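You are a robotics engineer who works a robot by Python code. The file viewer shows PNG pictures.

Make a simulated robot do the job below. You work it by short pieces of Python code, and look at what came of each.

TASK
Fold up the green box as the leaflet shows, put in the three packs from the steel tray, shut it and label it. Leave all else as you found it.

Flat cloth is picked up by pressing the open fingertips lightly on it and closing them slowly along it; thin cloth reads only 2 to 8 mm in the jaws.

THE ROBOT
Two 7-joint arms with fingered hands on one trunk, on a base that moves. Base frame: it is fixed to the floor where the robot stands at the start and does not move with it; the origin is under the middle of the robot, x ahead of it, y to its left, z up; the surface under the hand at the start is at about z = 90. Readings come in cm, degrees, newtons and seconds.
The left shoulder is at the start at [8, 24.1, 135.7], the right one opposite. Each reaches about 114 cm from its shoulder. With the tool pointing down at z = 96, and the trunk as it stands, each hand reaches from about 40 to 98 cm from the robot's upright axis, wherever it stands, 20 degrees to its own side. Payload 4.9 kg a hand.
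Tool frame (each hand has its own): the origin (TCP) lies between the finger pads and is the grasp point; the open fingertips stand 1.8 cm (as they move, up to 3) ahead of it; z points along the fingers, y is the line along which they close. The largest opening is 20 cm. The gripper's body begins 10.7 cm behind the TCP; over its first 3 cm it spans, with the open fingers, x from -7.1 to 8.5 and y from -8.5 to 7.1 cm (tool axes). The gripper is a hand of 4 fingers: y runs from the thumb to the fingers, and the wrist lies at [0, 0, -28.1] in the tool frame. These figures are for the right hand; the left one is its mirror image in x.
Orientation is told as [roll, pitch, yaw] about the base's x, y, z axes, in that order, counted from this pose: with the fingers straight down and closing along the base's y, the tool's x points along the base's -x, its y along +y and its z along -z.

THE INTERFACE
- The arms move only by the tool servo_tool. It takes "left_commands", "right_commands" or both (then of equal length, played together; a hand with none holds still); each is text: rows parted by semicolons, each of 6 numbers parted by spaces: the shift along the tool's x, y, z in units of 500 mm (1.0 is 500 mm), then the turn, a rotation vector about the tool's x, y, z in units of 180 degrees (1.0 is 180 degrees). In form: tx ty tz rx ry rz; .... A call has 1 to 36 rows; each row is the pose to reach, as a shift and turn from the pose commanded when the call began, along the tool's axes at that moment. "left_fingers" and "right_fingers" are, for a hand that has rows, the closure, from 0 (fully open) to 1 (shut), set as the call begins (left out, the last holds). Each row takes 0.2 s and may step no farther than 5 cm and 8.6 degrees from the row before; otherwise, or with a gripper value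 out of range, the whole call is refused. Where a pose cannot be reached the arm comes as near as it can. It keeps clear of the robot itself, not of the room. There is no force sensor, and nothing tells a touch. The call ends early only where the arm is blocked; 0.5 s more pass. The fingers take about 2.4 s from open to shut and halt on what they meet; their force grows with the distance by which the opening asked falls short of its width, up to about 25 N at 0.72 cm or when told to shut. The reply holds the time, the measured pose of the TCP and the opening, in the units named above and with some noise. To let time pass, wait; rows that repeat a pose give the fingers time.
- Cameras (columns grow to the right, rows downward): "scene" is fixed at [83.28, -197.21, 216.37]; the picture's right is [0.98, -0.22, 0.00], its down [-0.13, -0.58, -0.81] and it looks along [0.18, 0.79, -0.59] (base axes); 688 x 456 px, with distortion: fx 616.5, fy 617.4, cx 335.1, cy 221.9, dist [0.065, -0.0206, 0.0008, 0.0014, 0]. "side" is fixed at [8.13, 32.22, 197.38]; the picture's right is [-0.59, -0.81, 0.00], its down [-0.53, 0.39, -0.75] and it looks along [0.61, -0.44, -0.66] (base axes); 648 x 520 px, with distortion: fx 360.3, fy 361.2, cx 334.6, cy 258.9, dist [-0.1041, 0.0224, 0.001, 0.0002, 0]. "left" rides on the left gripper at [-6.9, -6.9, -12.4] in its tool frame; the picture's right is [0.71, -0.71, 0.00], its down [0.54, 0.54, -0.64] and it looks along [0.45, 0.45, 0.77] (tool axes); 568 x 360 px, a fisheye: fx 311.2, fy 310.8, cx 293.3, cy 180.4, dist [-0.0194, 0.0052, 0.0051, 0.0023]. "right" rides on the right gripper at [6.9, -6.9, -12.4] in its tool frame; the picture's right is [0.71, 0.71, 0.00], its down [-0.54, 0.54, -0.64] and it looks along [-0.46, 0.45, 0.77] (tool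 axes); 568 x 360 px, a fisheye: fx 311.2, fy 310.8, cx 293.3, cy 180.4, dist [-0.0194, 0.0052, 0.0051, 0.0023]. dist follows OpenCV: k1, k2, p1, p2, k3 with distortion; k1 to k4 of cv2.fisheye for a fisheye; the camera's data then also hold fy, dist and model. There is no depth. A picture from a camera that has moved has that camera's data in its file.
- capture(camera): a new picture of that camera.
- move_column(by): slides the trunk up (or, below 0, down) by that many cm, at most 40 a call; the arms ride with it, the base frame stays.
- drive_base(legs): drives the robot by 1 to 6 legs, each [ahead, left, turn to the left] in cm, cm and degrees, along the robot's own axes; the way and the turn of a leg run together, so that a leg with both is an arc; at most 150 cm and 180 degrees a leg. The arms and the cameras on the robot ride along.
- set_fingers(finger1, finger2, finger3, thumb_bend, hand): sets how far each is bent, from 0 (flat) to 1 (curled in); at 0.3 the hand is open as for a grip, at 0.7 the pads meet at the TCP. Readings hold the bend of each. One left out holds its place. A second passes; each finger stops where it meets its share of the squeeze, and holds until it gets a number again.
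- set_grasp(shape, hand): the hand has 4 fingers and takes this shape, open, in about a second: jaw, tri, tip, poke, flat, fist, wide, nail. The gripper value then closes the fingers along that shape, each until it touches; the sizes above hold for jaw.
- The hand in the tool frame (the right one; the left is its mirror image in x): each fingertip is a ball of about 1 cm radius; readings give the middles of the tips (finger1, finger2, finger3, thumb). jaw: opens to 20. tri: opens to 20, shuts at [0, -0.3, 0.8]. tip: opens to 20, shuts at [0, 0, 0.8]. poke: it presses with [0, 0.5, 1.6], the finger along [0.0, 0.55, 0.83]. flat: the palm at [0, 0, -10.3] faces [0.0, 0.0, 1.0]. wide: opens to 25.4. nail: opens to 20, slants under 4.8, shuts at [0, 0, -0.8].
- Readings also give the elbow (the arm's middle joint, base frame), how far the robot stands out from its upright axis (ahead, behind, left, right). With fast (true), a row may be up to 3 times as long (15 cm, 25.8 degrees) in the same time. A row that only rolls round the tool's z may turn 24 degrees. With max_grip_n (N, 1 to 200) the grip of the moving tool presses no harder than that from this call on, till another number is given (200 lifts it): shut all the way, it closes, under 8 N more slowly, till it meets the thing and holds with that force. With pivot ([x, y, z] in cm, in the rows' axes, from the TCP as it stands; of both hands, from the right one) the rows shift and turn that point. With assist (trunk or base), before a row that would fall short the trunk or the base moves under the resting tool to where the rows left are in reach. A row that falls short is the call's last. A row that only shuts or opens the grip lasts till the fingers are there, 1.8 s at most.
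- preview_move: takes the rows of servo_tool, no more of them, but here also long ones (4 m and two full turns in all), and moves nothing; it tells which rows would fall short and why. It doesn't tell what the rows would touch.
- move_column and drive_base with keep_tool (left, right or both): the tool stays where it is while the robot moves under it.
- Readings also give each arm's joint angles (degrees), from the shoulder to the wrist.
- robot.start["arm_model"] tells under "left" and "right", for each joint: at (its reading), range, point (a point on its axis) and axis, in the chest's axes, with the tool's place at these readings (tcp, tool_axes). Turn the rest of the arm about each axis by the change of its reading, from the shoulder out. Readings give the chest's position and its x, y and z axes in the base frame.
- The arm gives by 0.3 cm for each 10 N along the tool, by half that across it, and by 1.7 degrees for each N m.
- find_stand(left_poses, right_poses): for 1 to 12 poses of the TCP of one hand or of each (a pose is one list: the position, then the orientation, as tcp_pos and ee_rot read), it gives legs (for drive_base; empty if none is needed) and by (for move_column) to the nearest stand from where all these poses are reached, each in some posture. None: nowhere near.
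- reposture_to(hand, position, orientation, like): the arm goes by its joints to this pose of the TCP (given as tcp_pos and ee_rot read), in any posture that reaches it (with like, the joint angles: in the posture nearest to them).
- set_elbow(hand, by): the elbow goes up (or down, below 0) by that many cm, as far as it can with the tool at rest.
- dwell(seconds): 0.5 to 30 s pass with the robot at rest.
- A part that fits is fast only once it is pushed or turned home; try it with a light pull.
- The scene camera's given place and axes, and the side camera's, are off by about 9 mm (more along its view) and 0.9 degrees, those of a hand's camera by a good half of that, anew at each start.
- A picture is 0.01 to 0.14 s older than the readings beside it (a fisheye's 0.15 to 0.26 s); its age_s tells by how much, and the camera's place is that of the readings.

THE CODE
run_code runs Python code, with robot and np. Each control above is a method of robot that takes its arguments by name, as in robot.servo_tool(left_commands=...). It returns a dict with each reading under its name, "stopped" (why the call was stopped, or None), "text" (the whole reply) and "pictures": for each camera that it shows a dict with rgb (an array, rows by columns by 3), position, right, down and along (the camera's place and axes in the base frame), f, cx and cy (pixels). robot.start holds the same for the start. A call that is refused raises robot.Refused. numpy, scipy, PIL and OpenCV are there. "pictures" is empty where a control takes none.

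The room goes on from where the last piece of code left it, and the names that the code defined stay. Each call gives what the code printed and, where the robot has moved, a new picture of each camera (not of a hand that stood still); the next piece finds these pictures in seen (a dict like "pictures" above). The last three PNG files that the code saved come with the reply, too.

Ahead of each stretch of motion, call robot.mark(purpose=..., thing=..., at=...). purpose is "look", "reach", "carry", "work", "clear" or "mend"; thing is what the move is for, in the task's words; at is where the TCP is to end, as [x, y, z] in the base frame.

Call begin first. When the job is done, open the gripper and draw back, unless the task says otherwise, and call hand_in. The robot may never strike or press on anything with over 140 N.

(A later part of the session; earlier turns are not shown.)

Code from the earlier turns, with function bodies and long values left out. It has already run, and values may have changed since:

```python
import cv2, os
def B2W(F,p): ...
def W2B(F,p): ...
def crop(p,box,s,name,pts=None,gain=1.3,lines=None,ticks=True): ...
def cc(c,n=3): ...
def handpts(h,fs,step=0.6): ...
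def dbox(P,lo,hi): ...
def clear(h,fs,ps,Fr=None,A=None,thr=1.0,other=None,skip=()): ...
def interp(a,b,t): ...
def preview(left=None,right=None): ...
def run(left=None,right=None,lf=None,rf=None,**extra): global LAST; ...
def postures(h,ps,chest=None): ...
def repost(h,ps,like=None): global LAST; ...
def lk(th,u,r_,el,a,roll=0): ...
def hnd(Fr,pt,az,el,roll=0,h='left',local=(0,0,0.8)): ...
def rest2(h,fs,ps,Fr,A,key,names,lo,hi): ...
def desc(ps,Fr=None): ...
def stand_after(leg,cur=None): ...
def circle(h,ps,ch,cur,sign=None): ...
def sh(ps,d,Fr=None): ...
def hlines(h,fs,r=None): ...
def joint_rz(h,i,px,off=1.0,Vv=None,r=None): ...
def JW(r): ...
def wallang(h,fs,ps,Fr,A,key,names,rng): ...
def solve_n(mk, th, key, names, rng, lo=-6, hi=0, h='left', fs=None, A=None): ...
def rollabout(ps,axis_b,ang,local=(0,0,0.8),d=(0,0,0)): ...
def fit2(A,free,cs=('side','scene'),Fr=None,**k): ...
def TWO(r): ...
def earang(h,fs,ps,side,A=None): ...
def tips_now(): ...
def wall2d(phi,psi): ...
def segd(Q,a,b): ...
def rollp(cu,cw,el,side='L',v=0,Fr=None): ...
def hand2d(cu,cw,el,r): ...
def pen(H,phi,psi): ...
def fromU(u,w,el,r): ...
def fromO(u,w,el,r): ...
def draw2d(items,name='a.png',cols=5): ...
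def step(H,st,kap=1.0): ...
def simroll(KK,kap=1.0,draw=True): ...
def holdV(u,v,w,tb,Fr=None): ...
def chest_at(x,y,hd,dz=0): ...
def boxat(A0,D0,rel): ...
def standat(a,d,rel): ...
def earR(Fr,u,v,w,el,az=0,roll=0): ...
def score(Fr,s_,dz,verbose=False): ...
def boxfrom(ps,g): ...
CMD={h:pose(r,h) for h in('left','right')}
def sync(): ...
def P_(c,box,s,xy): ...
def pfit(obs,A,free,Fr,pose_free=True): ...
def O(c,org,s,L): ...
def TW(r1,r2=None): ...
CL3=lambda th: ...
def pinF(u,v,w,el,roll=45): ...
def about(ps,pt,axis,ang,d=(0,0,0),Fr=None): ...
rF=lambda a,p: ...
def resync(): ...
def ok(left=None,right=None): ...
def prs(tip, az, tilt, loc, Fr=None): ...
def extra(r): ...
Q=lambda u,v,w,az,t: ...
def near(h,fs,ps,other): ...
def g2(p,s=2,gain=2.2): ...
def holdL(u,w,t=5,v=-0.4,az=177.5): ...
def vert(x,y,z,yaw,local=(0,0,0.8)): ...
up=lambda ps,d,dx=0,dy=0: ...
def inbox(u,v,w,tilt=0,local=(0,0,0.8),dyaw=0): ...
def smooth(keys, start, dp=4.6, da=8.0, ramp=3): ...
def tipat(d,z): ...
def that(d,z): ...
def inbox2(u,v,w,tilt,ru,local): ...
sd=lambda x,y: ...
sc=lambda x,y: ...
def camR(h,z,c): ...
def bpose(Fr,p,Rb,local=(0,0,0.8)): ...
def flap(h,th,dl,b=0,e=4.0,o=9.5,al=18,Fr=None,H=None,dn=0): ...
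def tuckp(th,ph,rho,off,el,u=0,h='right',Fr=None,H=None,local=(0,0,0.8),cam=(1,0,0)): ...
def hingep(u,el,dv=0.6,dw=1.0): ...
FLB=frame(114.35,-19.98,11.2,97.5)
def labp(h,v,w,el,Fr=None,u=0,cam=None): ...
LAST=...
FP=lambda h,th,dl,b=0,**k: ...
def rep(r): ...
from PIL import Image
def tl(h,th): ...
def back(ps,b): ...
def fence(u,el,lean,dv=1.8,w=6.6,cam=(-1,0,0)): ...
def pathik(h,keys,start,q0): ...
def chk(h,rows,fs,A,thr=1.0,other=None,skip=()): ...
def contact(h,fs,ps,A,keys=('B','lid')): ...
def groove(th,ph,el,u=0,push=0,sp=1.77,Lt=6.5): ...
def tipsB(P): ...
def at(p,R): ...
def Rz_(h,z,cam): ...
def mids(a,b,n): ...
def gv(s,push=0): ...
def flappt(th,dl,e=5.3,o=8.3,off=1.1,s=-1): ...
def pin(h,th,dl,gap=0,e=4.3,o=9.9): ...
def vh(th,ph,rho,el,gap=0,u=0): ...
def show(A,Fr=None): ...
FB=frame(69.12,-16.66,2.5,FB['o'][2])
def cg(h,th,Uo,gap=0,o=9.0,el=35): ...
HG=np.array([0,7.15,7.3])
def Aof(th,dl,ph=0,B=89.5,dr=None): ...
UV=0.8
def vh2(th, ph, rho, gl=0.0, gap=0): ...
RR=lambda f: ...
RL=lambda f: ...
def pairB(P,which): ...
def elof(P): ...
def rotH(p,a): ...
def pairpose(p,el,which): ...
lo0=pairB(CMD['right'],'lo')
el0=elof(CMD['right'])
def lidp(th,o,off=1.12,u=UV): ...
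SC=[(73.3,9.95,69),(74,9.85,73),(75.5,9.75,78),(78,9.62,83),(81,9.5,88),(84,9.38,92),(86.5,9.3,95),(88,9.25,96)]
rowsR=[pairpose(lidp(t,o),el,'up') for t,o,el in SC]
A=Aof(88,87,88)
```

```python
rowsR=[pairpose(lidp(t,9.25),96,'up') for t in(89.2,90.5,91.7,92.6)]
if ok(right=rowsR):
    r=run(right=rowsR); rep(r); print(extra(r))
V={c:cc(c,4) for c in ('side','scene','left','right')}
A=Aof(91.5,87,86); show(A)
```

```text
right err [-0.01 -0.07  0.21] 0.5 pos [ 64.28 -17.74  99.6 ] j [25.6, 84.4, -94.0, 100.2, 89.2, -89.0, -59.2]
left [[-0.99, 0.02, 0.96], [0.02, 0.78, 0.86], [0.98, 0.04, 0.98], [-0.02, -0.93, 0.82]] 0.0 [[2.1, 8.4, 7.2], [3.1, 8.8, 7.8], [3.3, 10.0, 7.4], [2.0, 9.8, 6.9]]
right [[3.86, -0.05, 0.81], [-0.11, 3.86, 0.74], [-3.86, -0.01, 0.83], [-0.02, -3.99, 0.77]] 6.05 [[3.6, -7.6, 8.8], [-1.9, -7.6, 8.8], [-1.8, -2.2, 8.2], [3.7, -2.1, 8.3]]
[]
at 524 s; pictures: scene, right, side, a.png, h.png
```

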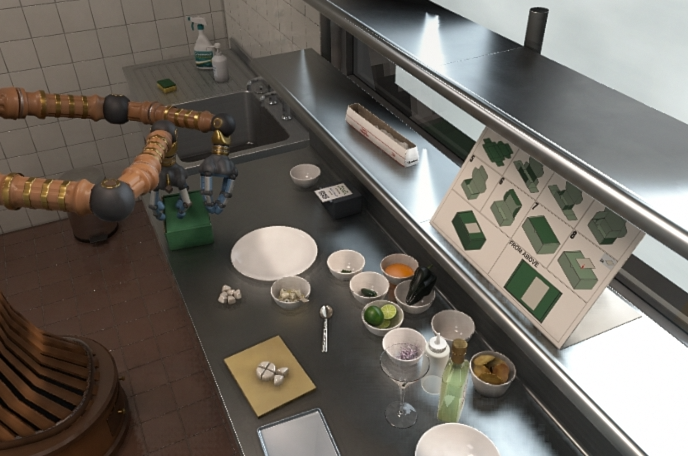

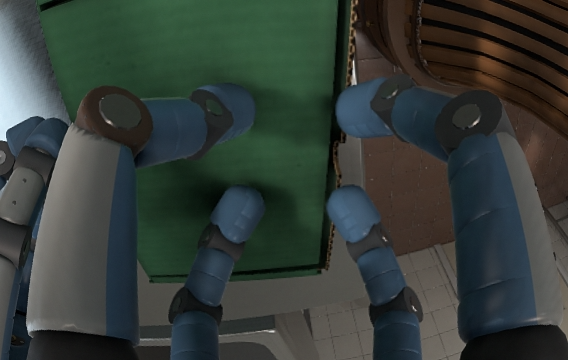

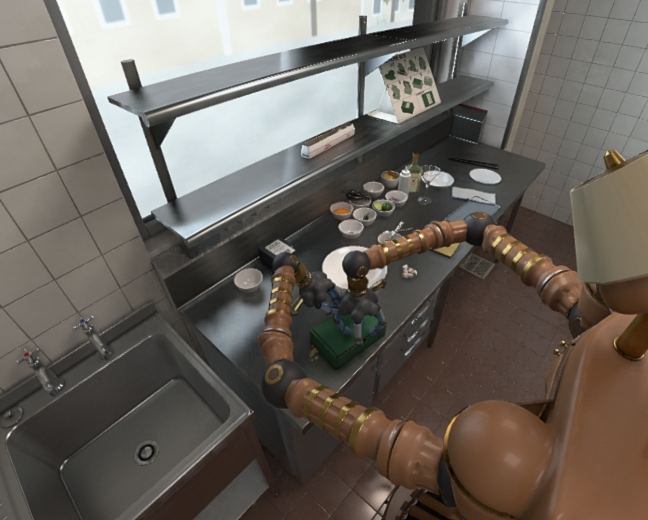

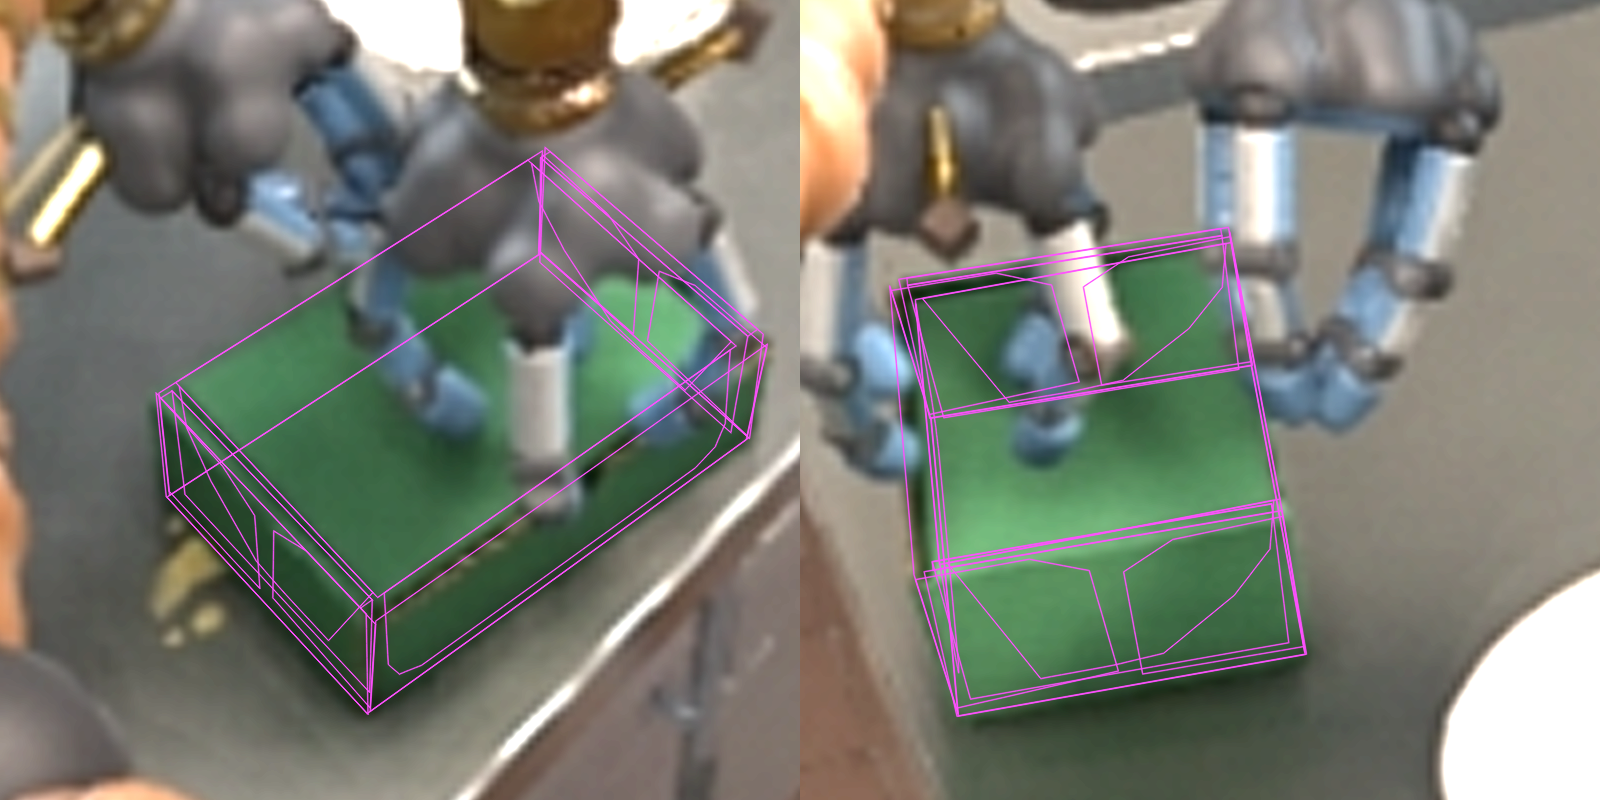

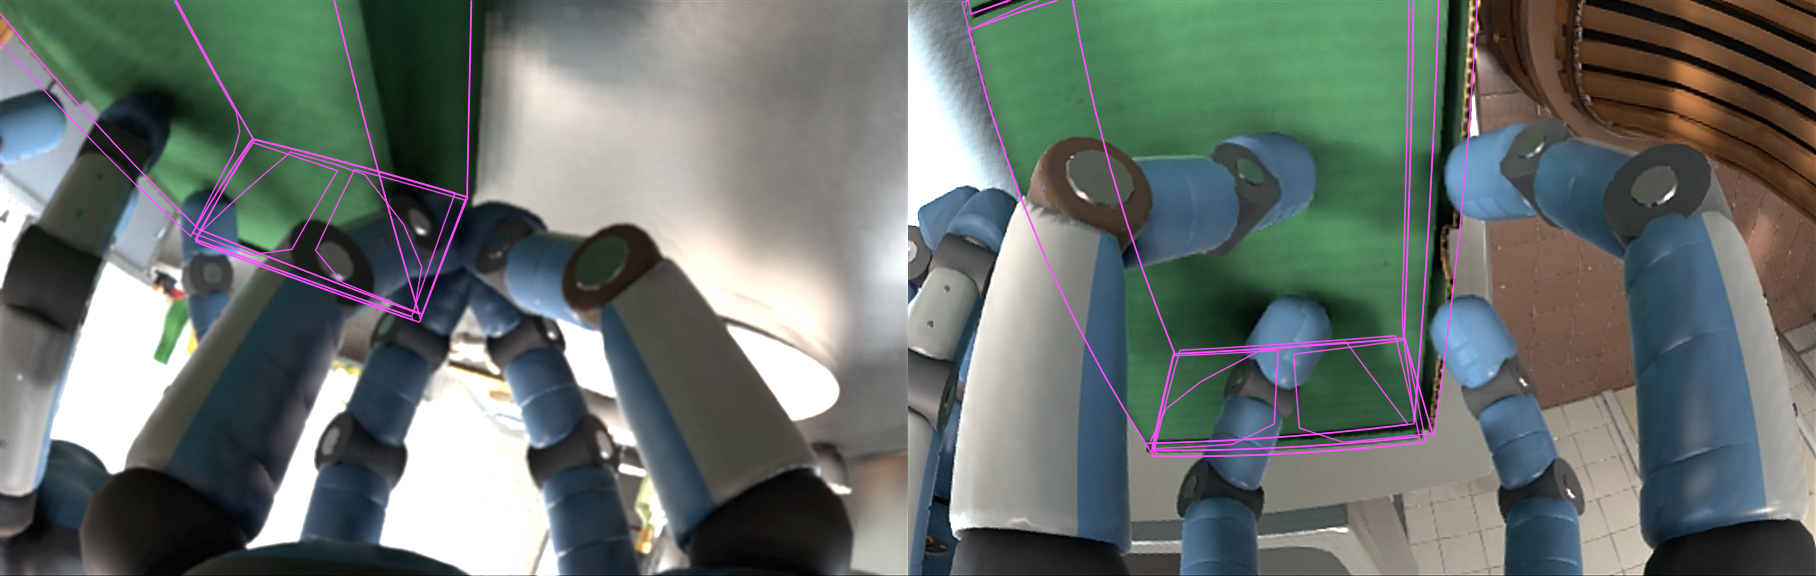

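```python
robot.dwell(seconds=2.0)
P=CMD['right']; rowsR=[up(P,d) for d in(0.3,0.7,1.2,1.8,2.5,3.0)]
robot.mark(purpose='clear',thing='lid of the green box',at=rowsR[-1][0].tolist())
if ok(right=rowsR):
    r=run(right=rowsR); rep(r); print(extra(r))
V={c:cc(c,6) for c in ('side','scene','left','right')}
A=Aof(90,87,86); show(A)
ims=[]
for c,box in (('side',(300,290,395,380)),('scene',(145,170,240,260))):
    ims.append(crop(V[c],box,8,None,None,2.4))
Image.fromarray(np.hstack(ims)).save('b.png')
```

```text
right err [ 0.04 -0.09 -0.09] 0.6 pos [ 64.33 -17.76 102.3 ] j [25.5, 85.7, -91.7, 100.3, 91.2, -91.0, -59.0]
left [[-0.99, 0.02, 0.96], [0.02, 0.78, 0.86], [0.98, 0.04, 0.98], [-0.02, -0.93, 0.82]] 0.0 [[2.1, 8.4, 7.2], [3.1, 8.8, 7.8], [3.3, 10.0, 7.4], [2.0, 9.8, 6.9]]
right [[3.86, -0.05, 0.81], [-0.11, 3.86, 0.74], [-4.01, 0.04, 0.82], [0.02, -3.89, 0.83]] 6.01 [[3.7, -7.6, 11.5], [-1.9, -7.6, 11.5], [-2.0, -2.1, 10.9], [3.7, -2.2, 10.9]]
[]
at 528 s; pictures: scene, right, side, a.png, h.png, b.png
```

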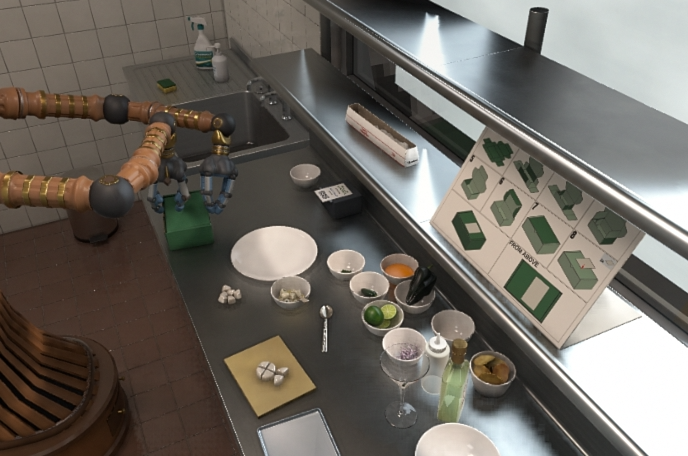

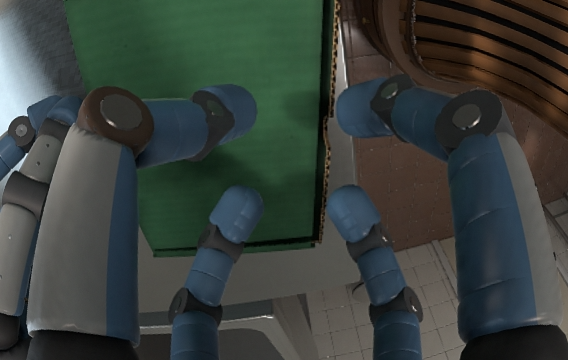

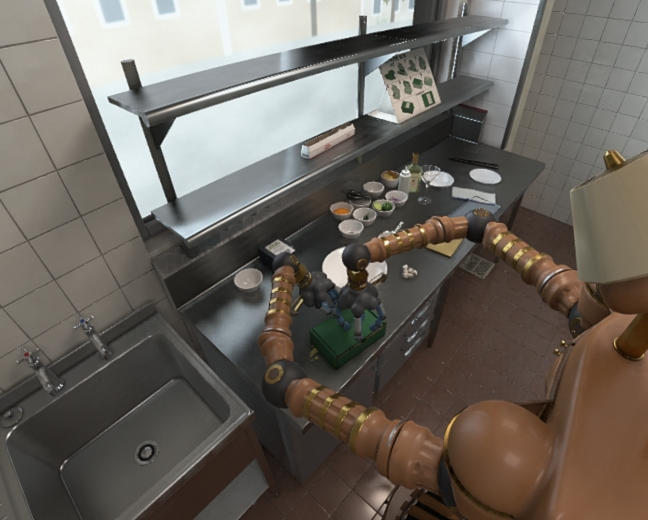

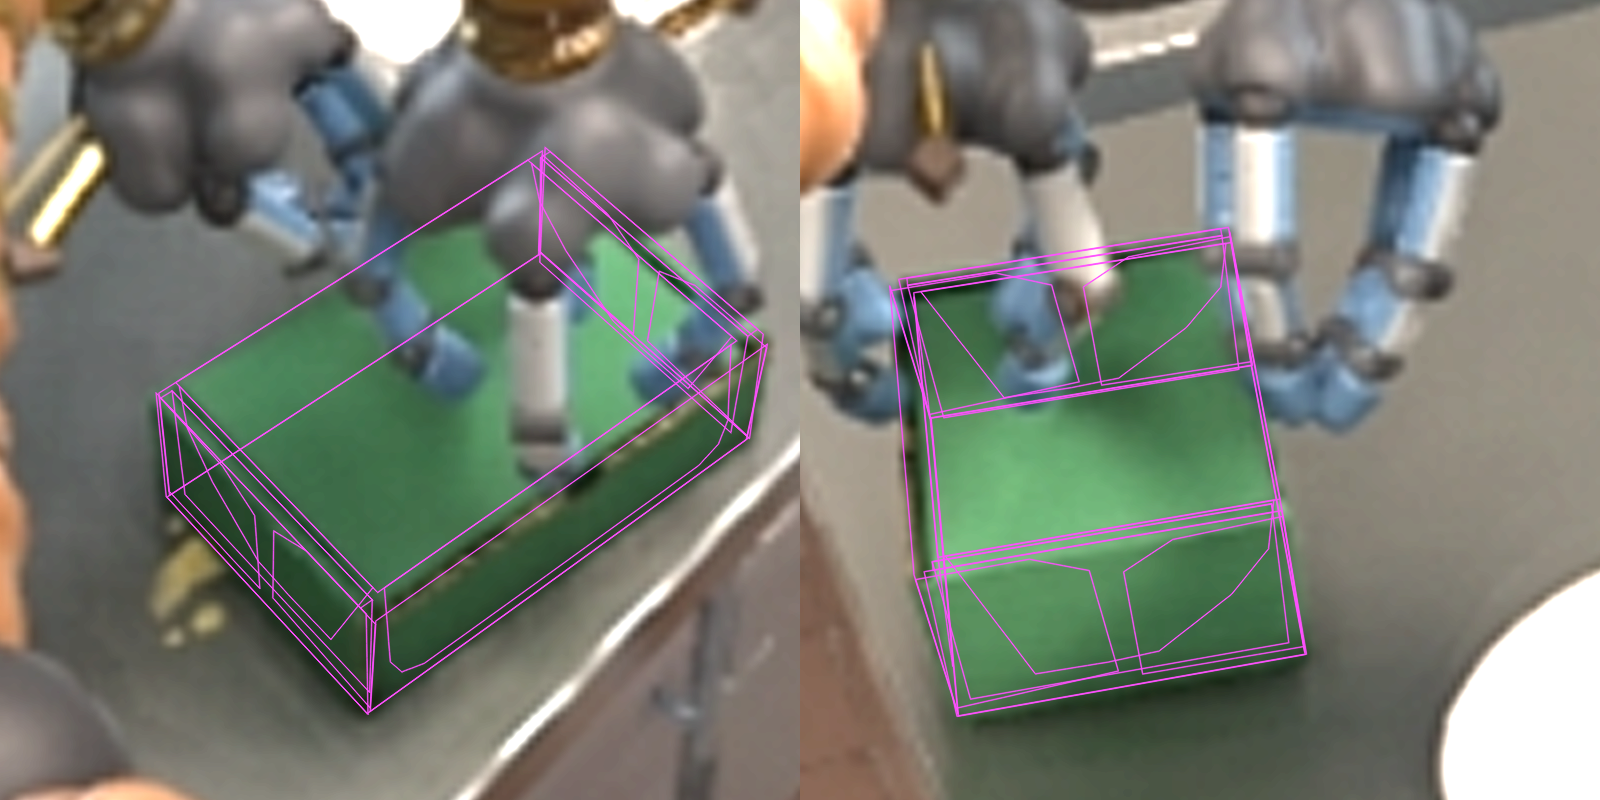

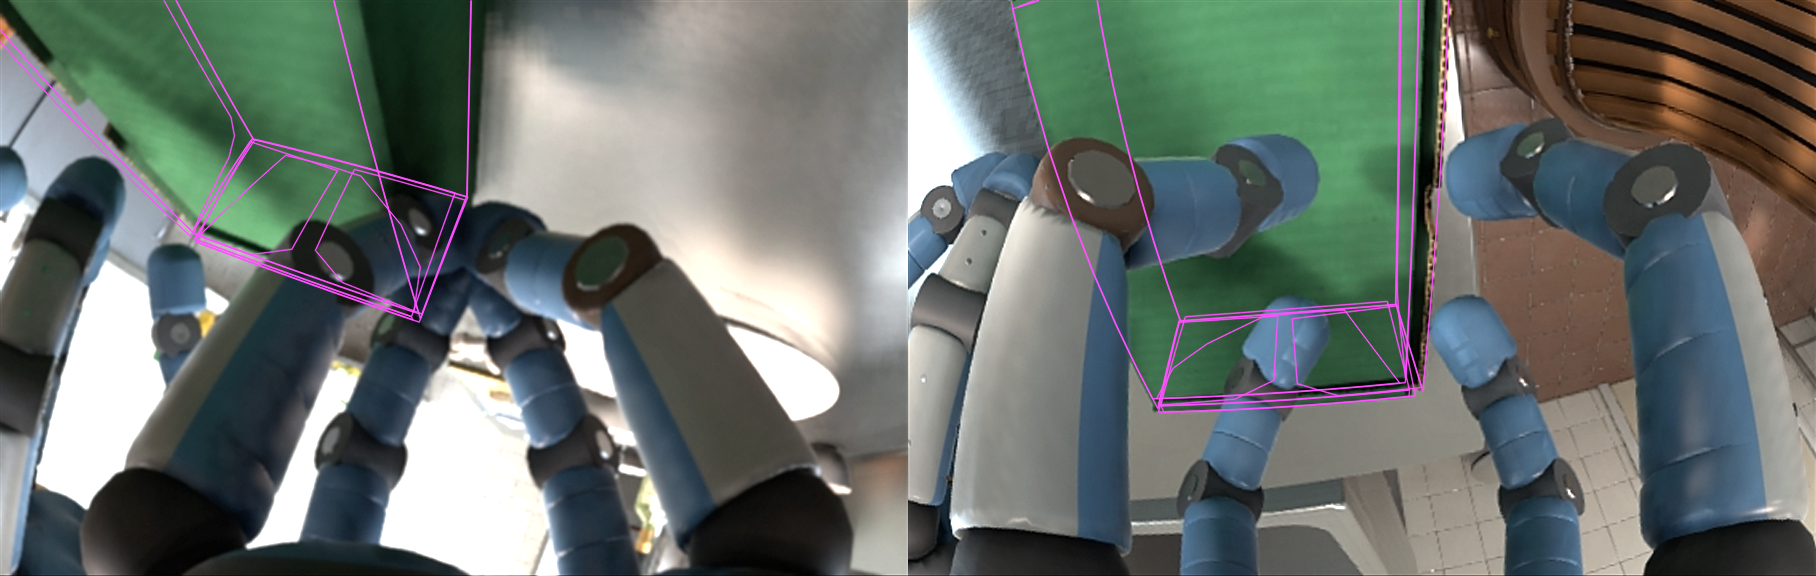

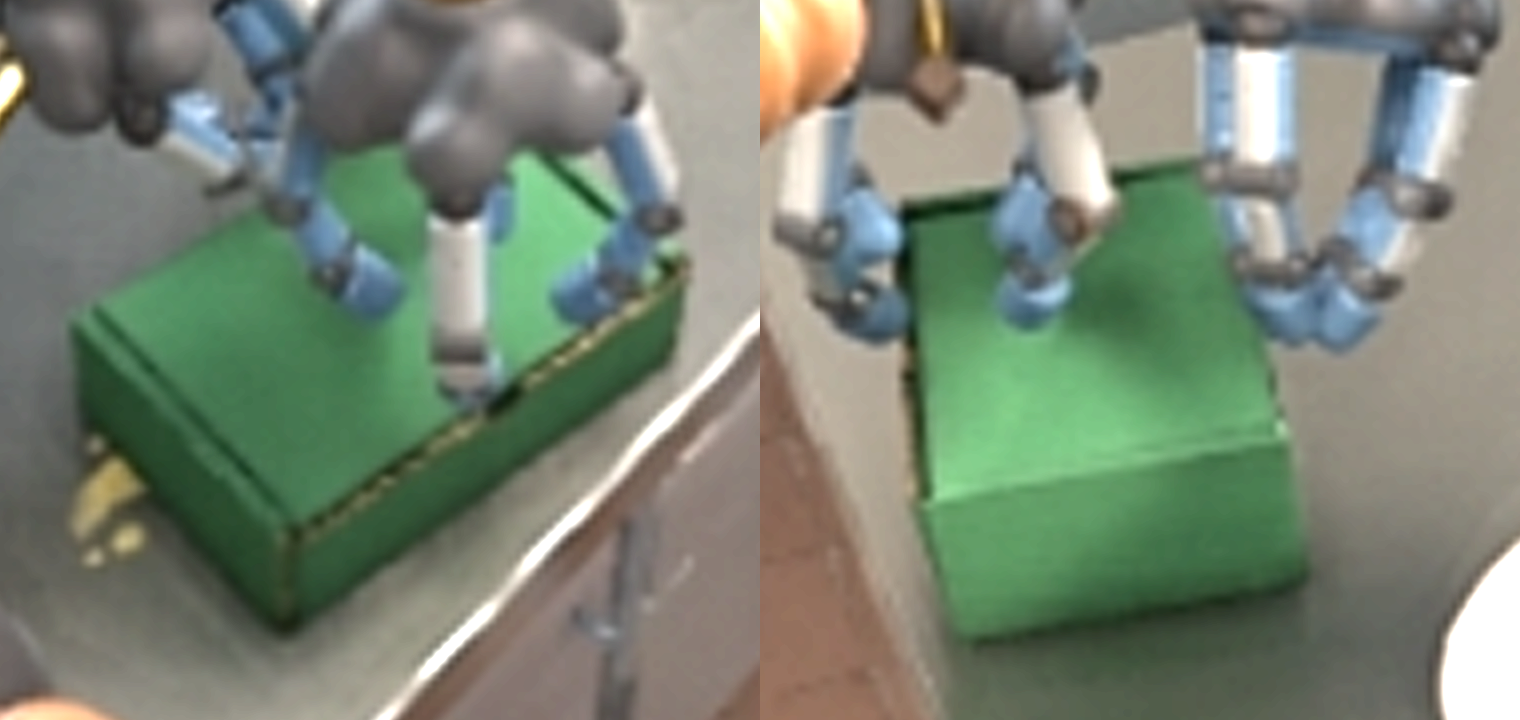

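```python
S=cc('scene',12); S2=cc('side',12)
im=crop(S,(490,215,630,345),7,None,None,1.25)
Image.fromarray(im).save('b.png')
LB=[B2W(FLB,[[-3.9,0,0],[3.9,0,0],[3.9,11.5,0],[-3.9,11.5,0],[-3.9,0,0]])]
ims=[crop(S,(305,170,375,230),11,None,None,1.8,LB),crop(S2,(245,220,315,280),11,None,None,1.8,LB)]
Image.fromarray(np.hstack(ims)).save('a.png')
print(FLB)
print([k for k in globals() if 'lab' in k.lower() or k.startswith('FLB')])
```

```text
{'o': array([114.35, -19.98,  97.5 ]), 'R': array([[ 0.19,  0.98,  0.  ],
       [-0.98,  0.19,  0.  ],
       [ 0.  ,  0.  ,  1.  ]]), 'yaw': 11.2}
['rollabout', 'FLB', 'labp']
at 528 s; pictures: b.png, a.png
```

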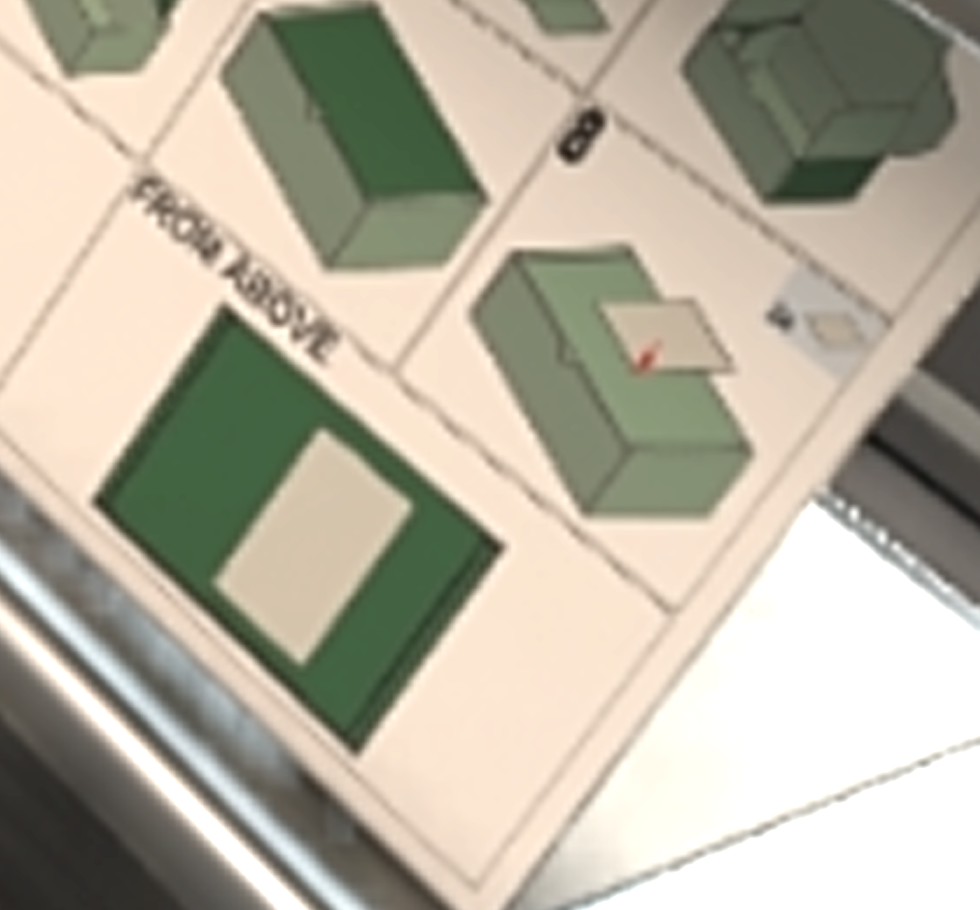

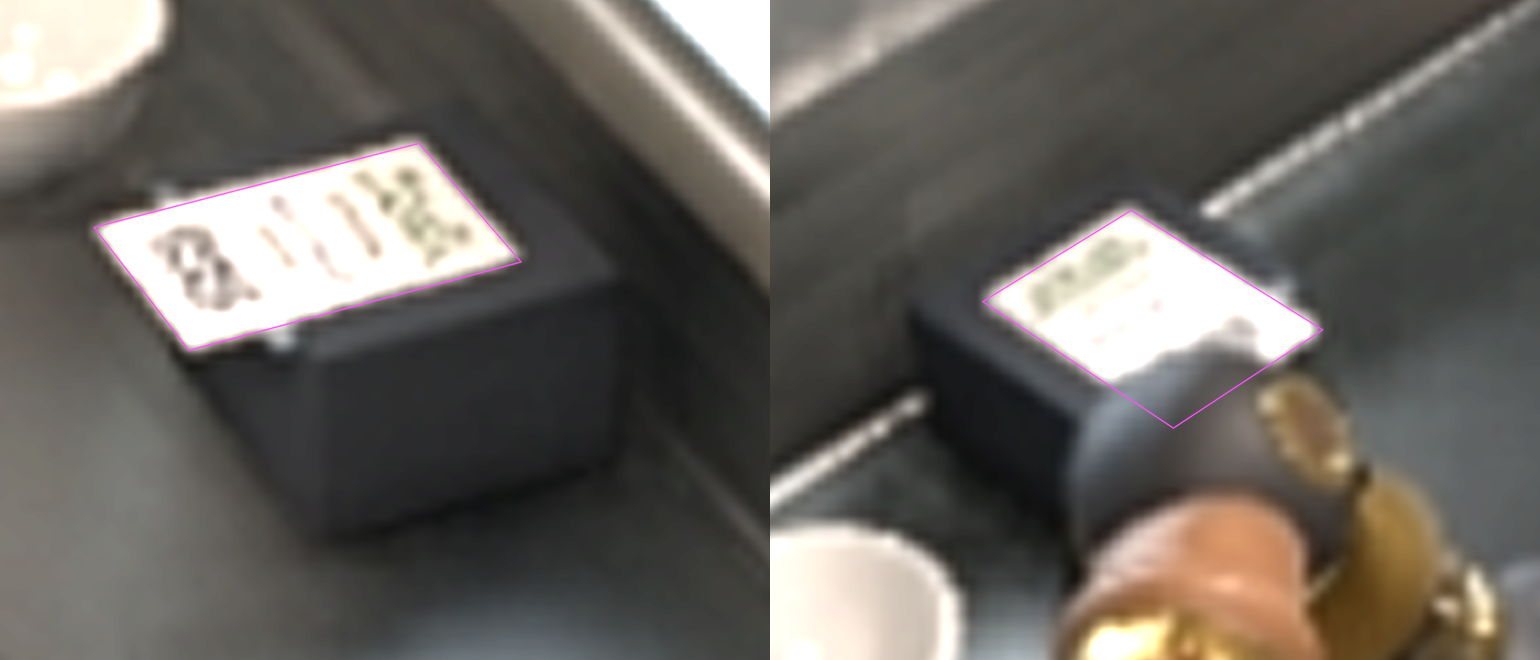

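```python
Hm=cv2.getPerspectiveTransform(np.float32([[228,303],[505,546],[357,757],[92,500]]),np.float32([[-11.25,7.2],[11.25,7.2],[11.25,-7.2],[-11.25,-7.2]]))
print(cv2.perspectiveTransform(np.float32([[[322,428],[414,506],[302,667],[213,583]]]),Hm)[0])
qL=LAST['left_joint angles']; qR=LAST['right_joint angles']; CH=chest_at(2.02,-20.49,3.6,-1.1)
def boxd(P,Rr,Fr,lo,hi): return (dbox(W2B(Fr,P),lo,hi)-Rr)
def lclear(h,fs,ps):
    P,Rr,Lb=handpts(h,fs); Wp=ps[0]+P@ps[1].T; out=clear(h,fs,ps,FB,Aof(90,87,86),thr=2.5)
    d=boxd(Wp,Rr,FLB,[-5.9,2.8,-8],[5.9,15,0]); i=np.argmin(d)
    if d[i]<2.5: out['holder']=(round(float(d[i]),2),str(Lb[i]))
    d=np.maximum(np.hypot(Wp[:,0]-115,Wp[:,1]-1)-6.5,Wp[:,2]-96)-Rr; i=np.argmin(d)
    if d[i]<2.5: out['bowl']=(round(float(d[i]),2),str(Lb[i]))
    return out
for el in(10,15,20,25,30,35):
    P=labp('right',1.2,0,el)
    print(el,lclear('right',[JW(1.1)]*4,P),lclear('right',[JW(3)]*4,P),np.round(W2B(FB,P[0]-28.1*P[1][:,2]),1),pathik('right',[P],CMD['right'],qR)[:2])
```

```text
[[-1.71  5.33]
 [ 5.58  5.49]
 [ 5.61 -5.67]
 [-1.78 -5.74]]
10 {'plate': (0.55, 'body'), 'holder': (0.63, 'f3d')} {'counter': (2.46, 'f0p'), 'plate': (0.55, 'body'), 'holder': (0.95, 'f1d')} [ 9.4 18.1 12.2] (array([  7.,  67., -91.,  34., -34., -23., -18.]), np.float64(0.06))
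15 {'plate': (1.25, 'body'), 'holder': (0.57, 'f2d')} {'plate': (1.25, 'body'), 'holder': (1.13, 'f1d')} [ 9.3 18.6 14.7] (array([  8.,  68., -90.,  36., -16., -21., -36.]), np.float64(0.04))
20 {'plate': (2.3, 'body'), 'holder': (0.5, 'f2d')} {'plate': (1.98, 'f0p'), 'holder': (1.16, 'f2d')} [ 9.2 19.4 17.1] (array([  8.,  71., -93.,  37.,   3., -22., -50.]), np.float64(0.02))
25 {'holder': (0.43, 'f3d')} {'plate': (2.45, 'f0p'), 'holder': (1.03, 'f2d')} [ 9.1 20.3 19.4] (array([  7.,  74., -97.,  35.,  22., -22., -63.]), np.float64(0.01))
30 {'holder': (0.37, 'f2d')} {'holder': (0.89, 'f2d')} [ 8.9 21.5 21.7] (array([  6.,  76., -98.,  32.,  41., -23., -78.]), np.float64(0.02))
35 {'holder': (0.3, 'f2d')} {'holder': (0.76, 'f3d')} [ 8.7 22.8 23.8] (array([  2.,  77., -95.,  26.,  57., -26., -96.]), np.float64(0.05))
at 528 s; pictures: none, as the robot has not moved
```

```python
EL=20
pre=labp('right',-2.6,0.15,EL)
pR=tipsB(CMD['right']); pL=tipsB(CMD['left']); print(pR,pL,tipsB(pre))
RR=lambda f: interp(CMD['right'],pre,f)[1]
kR=[at([3.5,-3.5,15],RR(0.12)),at([7,8,18],RR(0.5)),at([7.2,26,14],RR(0.88)),at(tipsB(pre)+[0.5,-5,1.3],pre[1]),pre]
RLP=Rz_('left',[0.5,0,-0.866],[-1,0,0])
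waitL=at([-13,8,14],RLP)
RL=lambda f: interp(CMD['left'],waitL,f)[1]
kL=[at(pL+[-1.5,1.6,1.8],RL(0.1)),at([-6,10.5,12.5],RL(0.6)),waitL]
rowsL=smooth(kL,CMD['left'],dp=4); rowsR=smooth(kR,CMD['right'],dp=4.4)
print(len(rowsL),len(rowsR))
A=Aof(91,87,86)
print(chk('left',rowsL,[JW(1)]*4,A,1.0,other=('right',[JW(4)]*4,rowsR)))
print([(i,c) for i,p in enumerate(rowsR) for c in [lclear('right',[JW(3)]*4,p)] if c])
print(preview(left=rowsL,right=rowsR+[labp('right',1.2,0,EL)])[:300])
print(pathik('right',kR,CMD['right'],qR))
```

```text
[ 0.8  -4.95 11.29] [2.4  9.25 7.4 ] [ 5.68 42.47  7.35]
7 15
[]
[(12, {'plate': (1.94, 'f0p')}), (13, {'plate': (1.19, 'f0p')}), (14, {'plate': (0.88, 'f0p')})]
every row is in reach
left fingertips at the last pose, as now bent (base frame): [[75.8, -2.9, 103.8], [76.0, -4.0, 104.4], [77.3, -4.1, 104.4], [77.2, -2.9, 103.9]]
right fingertips at the last pose, as now bent (base frame): [[115.1, -22.6, 94.7], [114.1, -17.1, 94.7], [115.9, -16.7, 99.9], [117.
(array([ 17.,  72., -98.,  53.,   1., -30., -46.]), np.float64(0.0), array([ 70.,  33.,  46.,  33.,  75.,  25., 113.]))
at 528 s; pictures: scene, side
```

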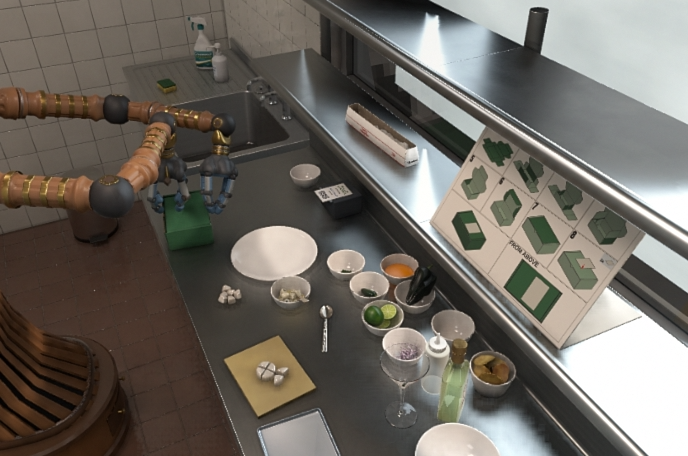

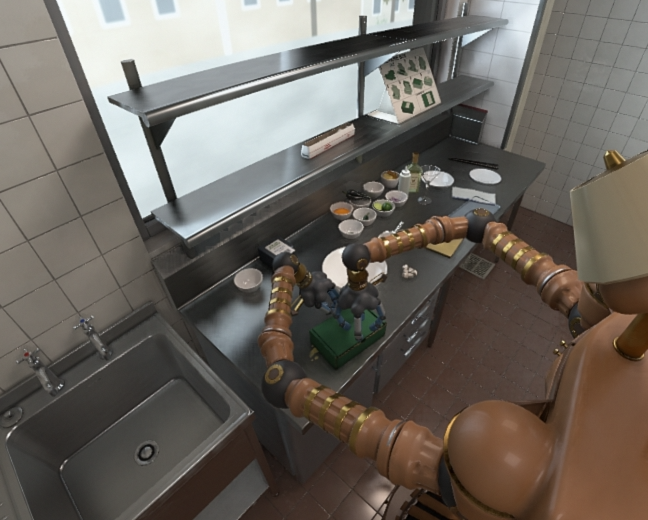

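```python
EL=24
pre=labp('right',-2.4,0.45,EL)
RR=lambda f: interp(CMD['right'],pre,f)[1]
kR=[at([3.5,-3.5,15],RR(0.12)),at([7,8,18],RR(0.5)),at([7,26,14.5],RR(0.88)),at(tipsB(pre)+[0.4,-5,1.8],pre[1]),pre]
rowsR=smooth(kR,CMD['right'],dp=4.4)
cl=[(i,c) for i,p in enumerate(rowsR) for c in [lclear('right',[JW(3)]*4,p)] if c]; print(cl)
print(chk('left',rowsL,[JW(1)]*4,A,1.0,other=('right',[JW(4)]*4,rowsR)))
robot.mark(purpose='reach',thing='label',at=labp('right',1.2,0,EL)[0].tolist())
if ok(left=rowsL,right=rowsR):
    r=run(left=rowsL,right=rowsR,rf=0.8); rep(r); print(extra(r))
V={c:cc(c,6) for c in ('side','scene','left','right')}
ims=[crop(V['scene'],(290,160,375,235),9,None,None,1.8,LB),crop(V['side'],(245,215,330,290),9,None,None,1.8,LB)]
Image.fromarray(np.hstack(ims)).save('a.png')
ims=[crop(V['right'],(180,0,420,260),3.3,None,None,1.8),crop(V['right'],(180,0,420,260),3.3,None,None,1.8,LB)]
Image.fromarray(np.hstack(ims)).save('h.png')
```

```text
[(13, {'plate': (2.13, 'f0p')}), (14, {'plate': (1.66, 'f0p')})]
[]
left err [-0.04 -0.24 -0.  ] 0.5 pos [ 76.49  -3.16 104.99] j [43.8, 71.8, -76.9, 89.5, 93.3, -81.8, -93.7]
right err [-0.05  0.04 -0.26] 0.6 pos [111.23 -20.55  98.02] j [16.6, 73.3, -97.8, 54.2, 11.0, -31.4, -54.5]
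left [[-0.99, 0.02, 0.96], [0.02, 0.78, 0.86], [0.98, 0.04, 0.98], [-0.02, -0.93, 0.82]] 0.0 [[-13.3, 7.2, 13.5], [-12.2, 7.4, 14.2], [-12.1, 8.6, 14.2], [-13.3, 8.6, 13.6]]
right [[3.13, -0.05, 0.7], [-0.03, 3.03, 0.76], [-2.94, 0.06, 0.74], [-0.04, -3.03, 0.83]] 4.08 [[8.0, 42.0, 5.5], [3.6, 41.4, 5.5], [3.4, 43.1, 9.3], [7.5, 43.9, 9.4]]
[]
at 531 s; pictures: scene, right, left, side, a.png, h.png
```

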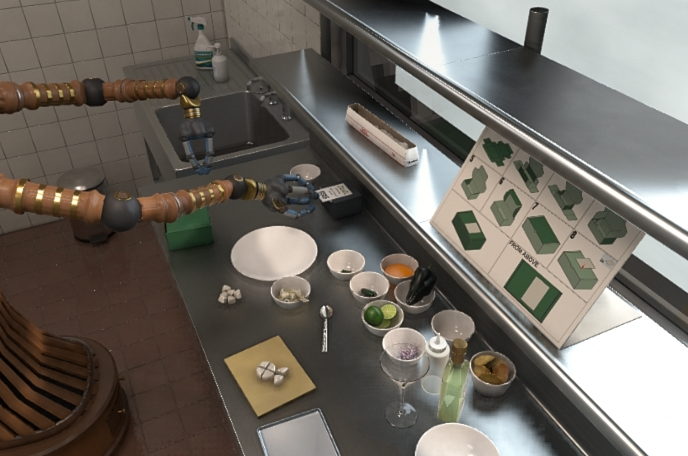

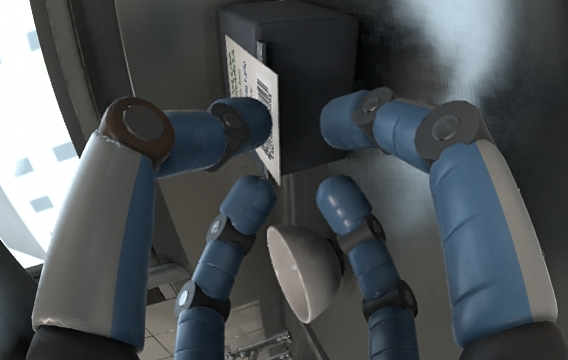

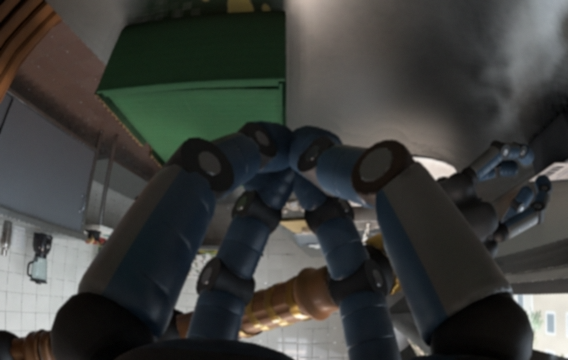

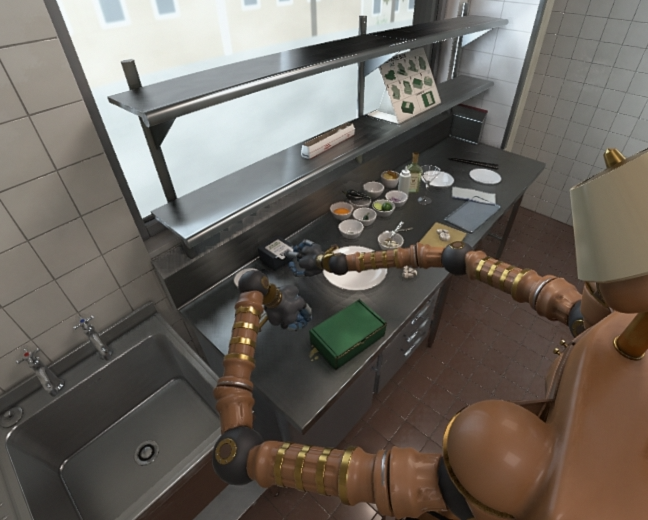

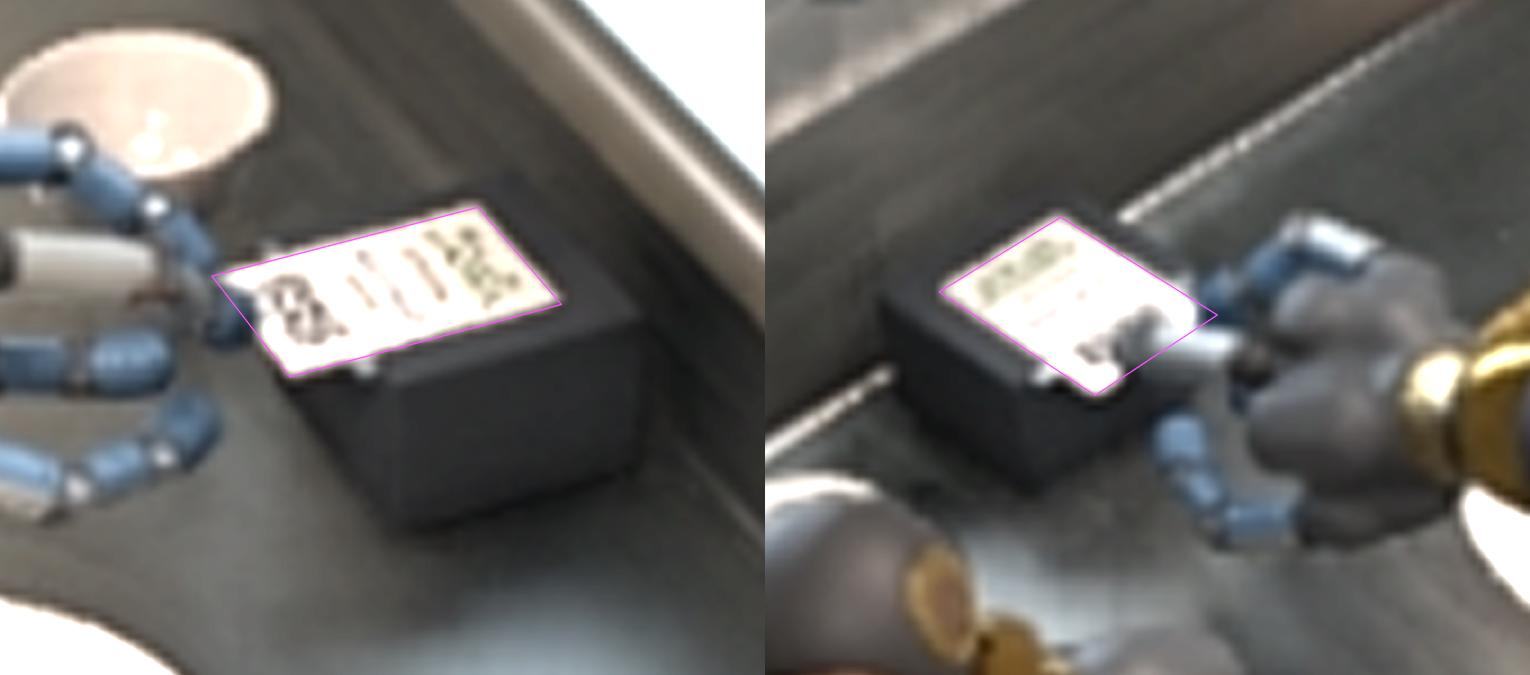

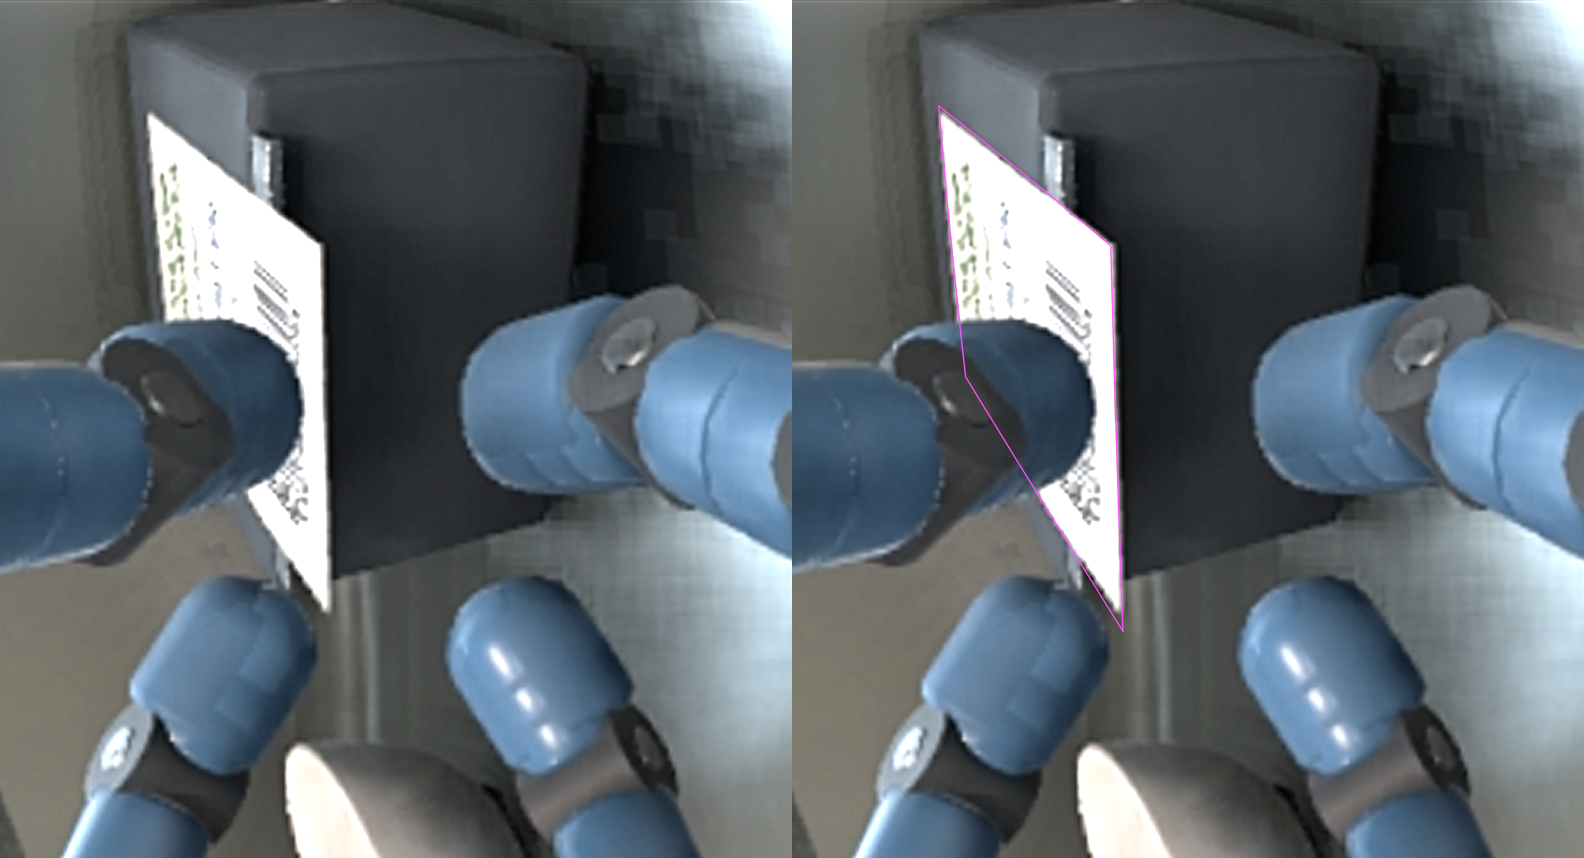

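```python
gp=labp('right',1.25,0.1,EL,u=0.15)
rowsR=[interp(CMD['right'],gp,f) for f in(0.2,0.5,0.8,1.0)]
print(lclear('right',[JW(3)]*4,gp),lclear('right',[JW(1.4)]*4,gp))
if ok(right=rowsR):
    r=run(right=rowsR)
    if not r['stopped']:
        r=run(right=[gp],rf=1.0); rep(r); print(extra(r))
V={c:cc(c,4) for c in ('side','scene','right')}
ims=[crop(V['scene'],(290,160,375,235),9,None,None,1.8,LB),crop(V['side'],(245,215,330,290),9,None,None,1.8,LB)]
Image.fromarray(np.hstack(ims)).save('a.png')
ims=[crop(V['right'],(180,0,420,260),3.3,None,None,1.8),crop(V['right'],(180,0,420,260),3.3,None,None,1.8,LB)]
Image.fromarray(np.hstack(ims)).save('h.png')
```

```text
{'plate': (2.41, 'f0p'), 'holder': (1.13, 'f2d')} {'holder': (0.5, 'f2d')}
right err [-0.04 -0.03 -0.38] 0.6 pos [114.85 -20.06  97.55] j [9.0, 73.8, -97.7, 38.5, 16.2, -23.1, -57.6]
right err [0.04 0.08 0.03] 0.5 pos [114.93 -19.95  97.96] j [8.9, 73.9, -97.5, 38.4, 15.9, -23.0, -57.4]
left [[-0.99, 0.02, 0.96], [0.02, 0.78, 0.86], [0.98, 0.04, 0.98], [-0.02, -0.93, 0.82]] 0.0 [[-13.3, 7.2, 13.5], [-12.3, 7.4, 14.2], [-12.1, 8.6, 14.2], [-13.4, 8.6, 13.7]]
right [[0.98, -0.21, 0.67], [-0.1, 0.97, 0.8], [-1.19, -0.37, 0.64], [0.06, -1.34, 0.87]] 0.66 [[6.1, 46.1, 6.9], [4.5, 46.0, 6.8], [4.5, 46.6, 8.4], [6.1, 46.9, 8.1]]
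[]
at 535 s; pictures: scene, right, side, a.png, h.png
```

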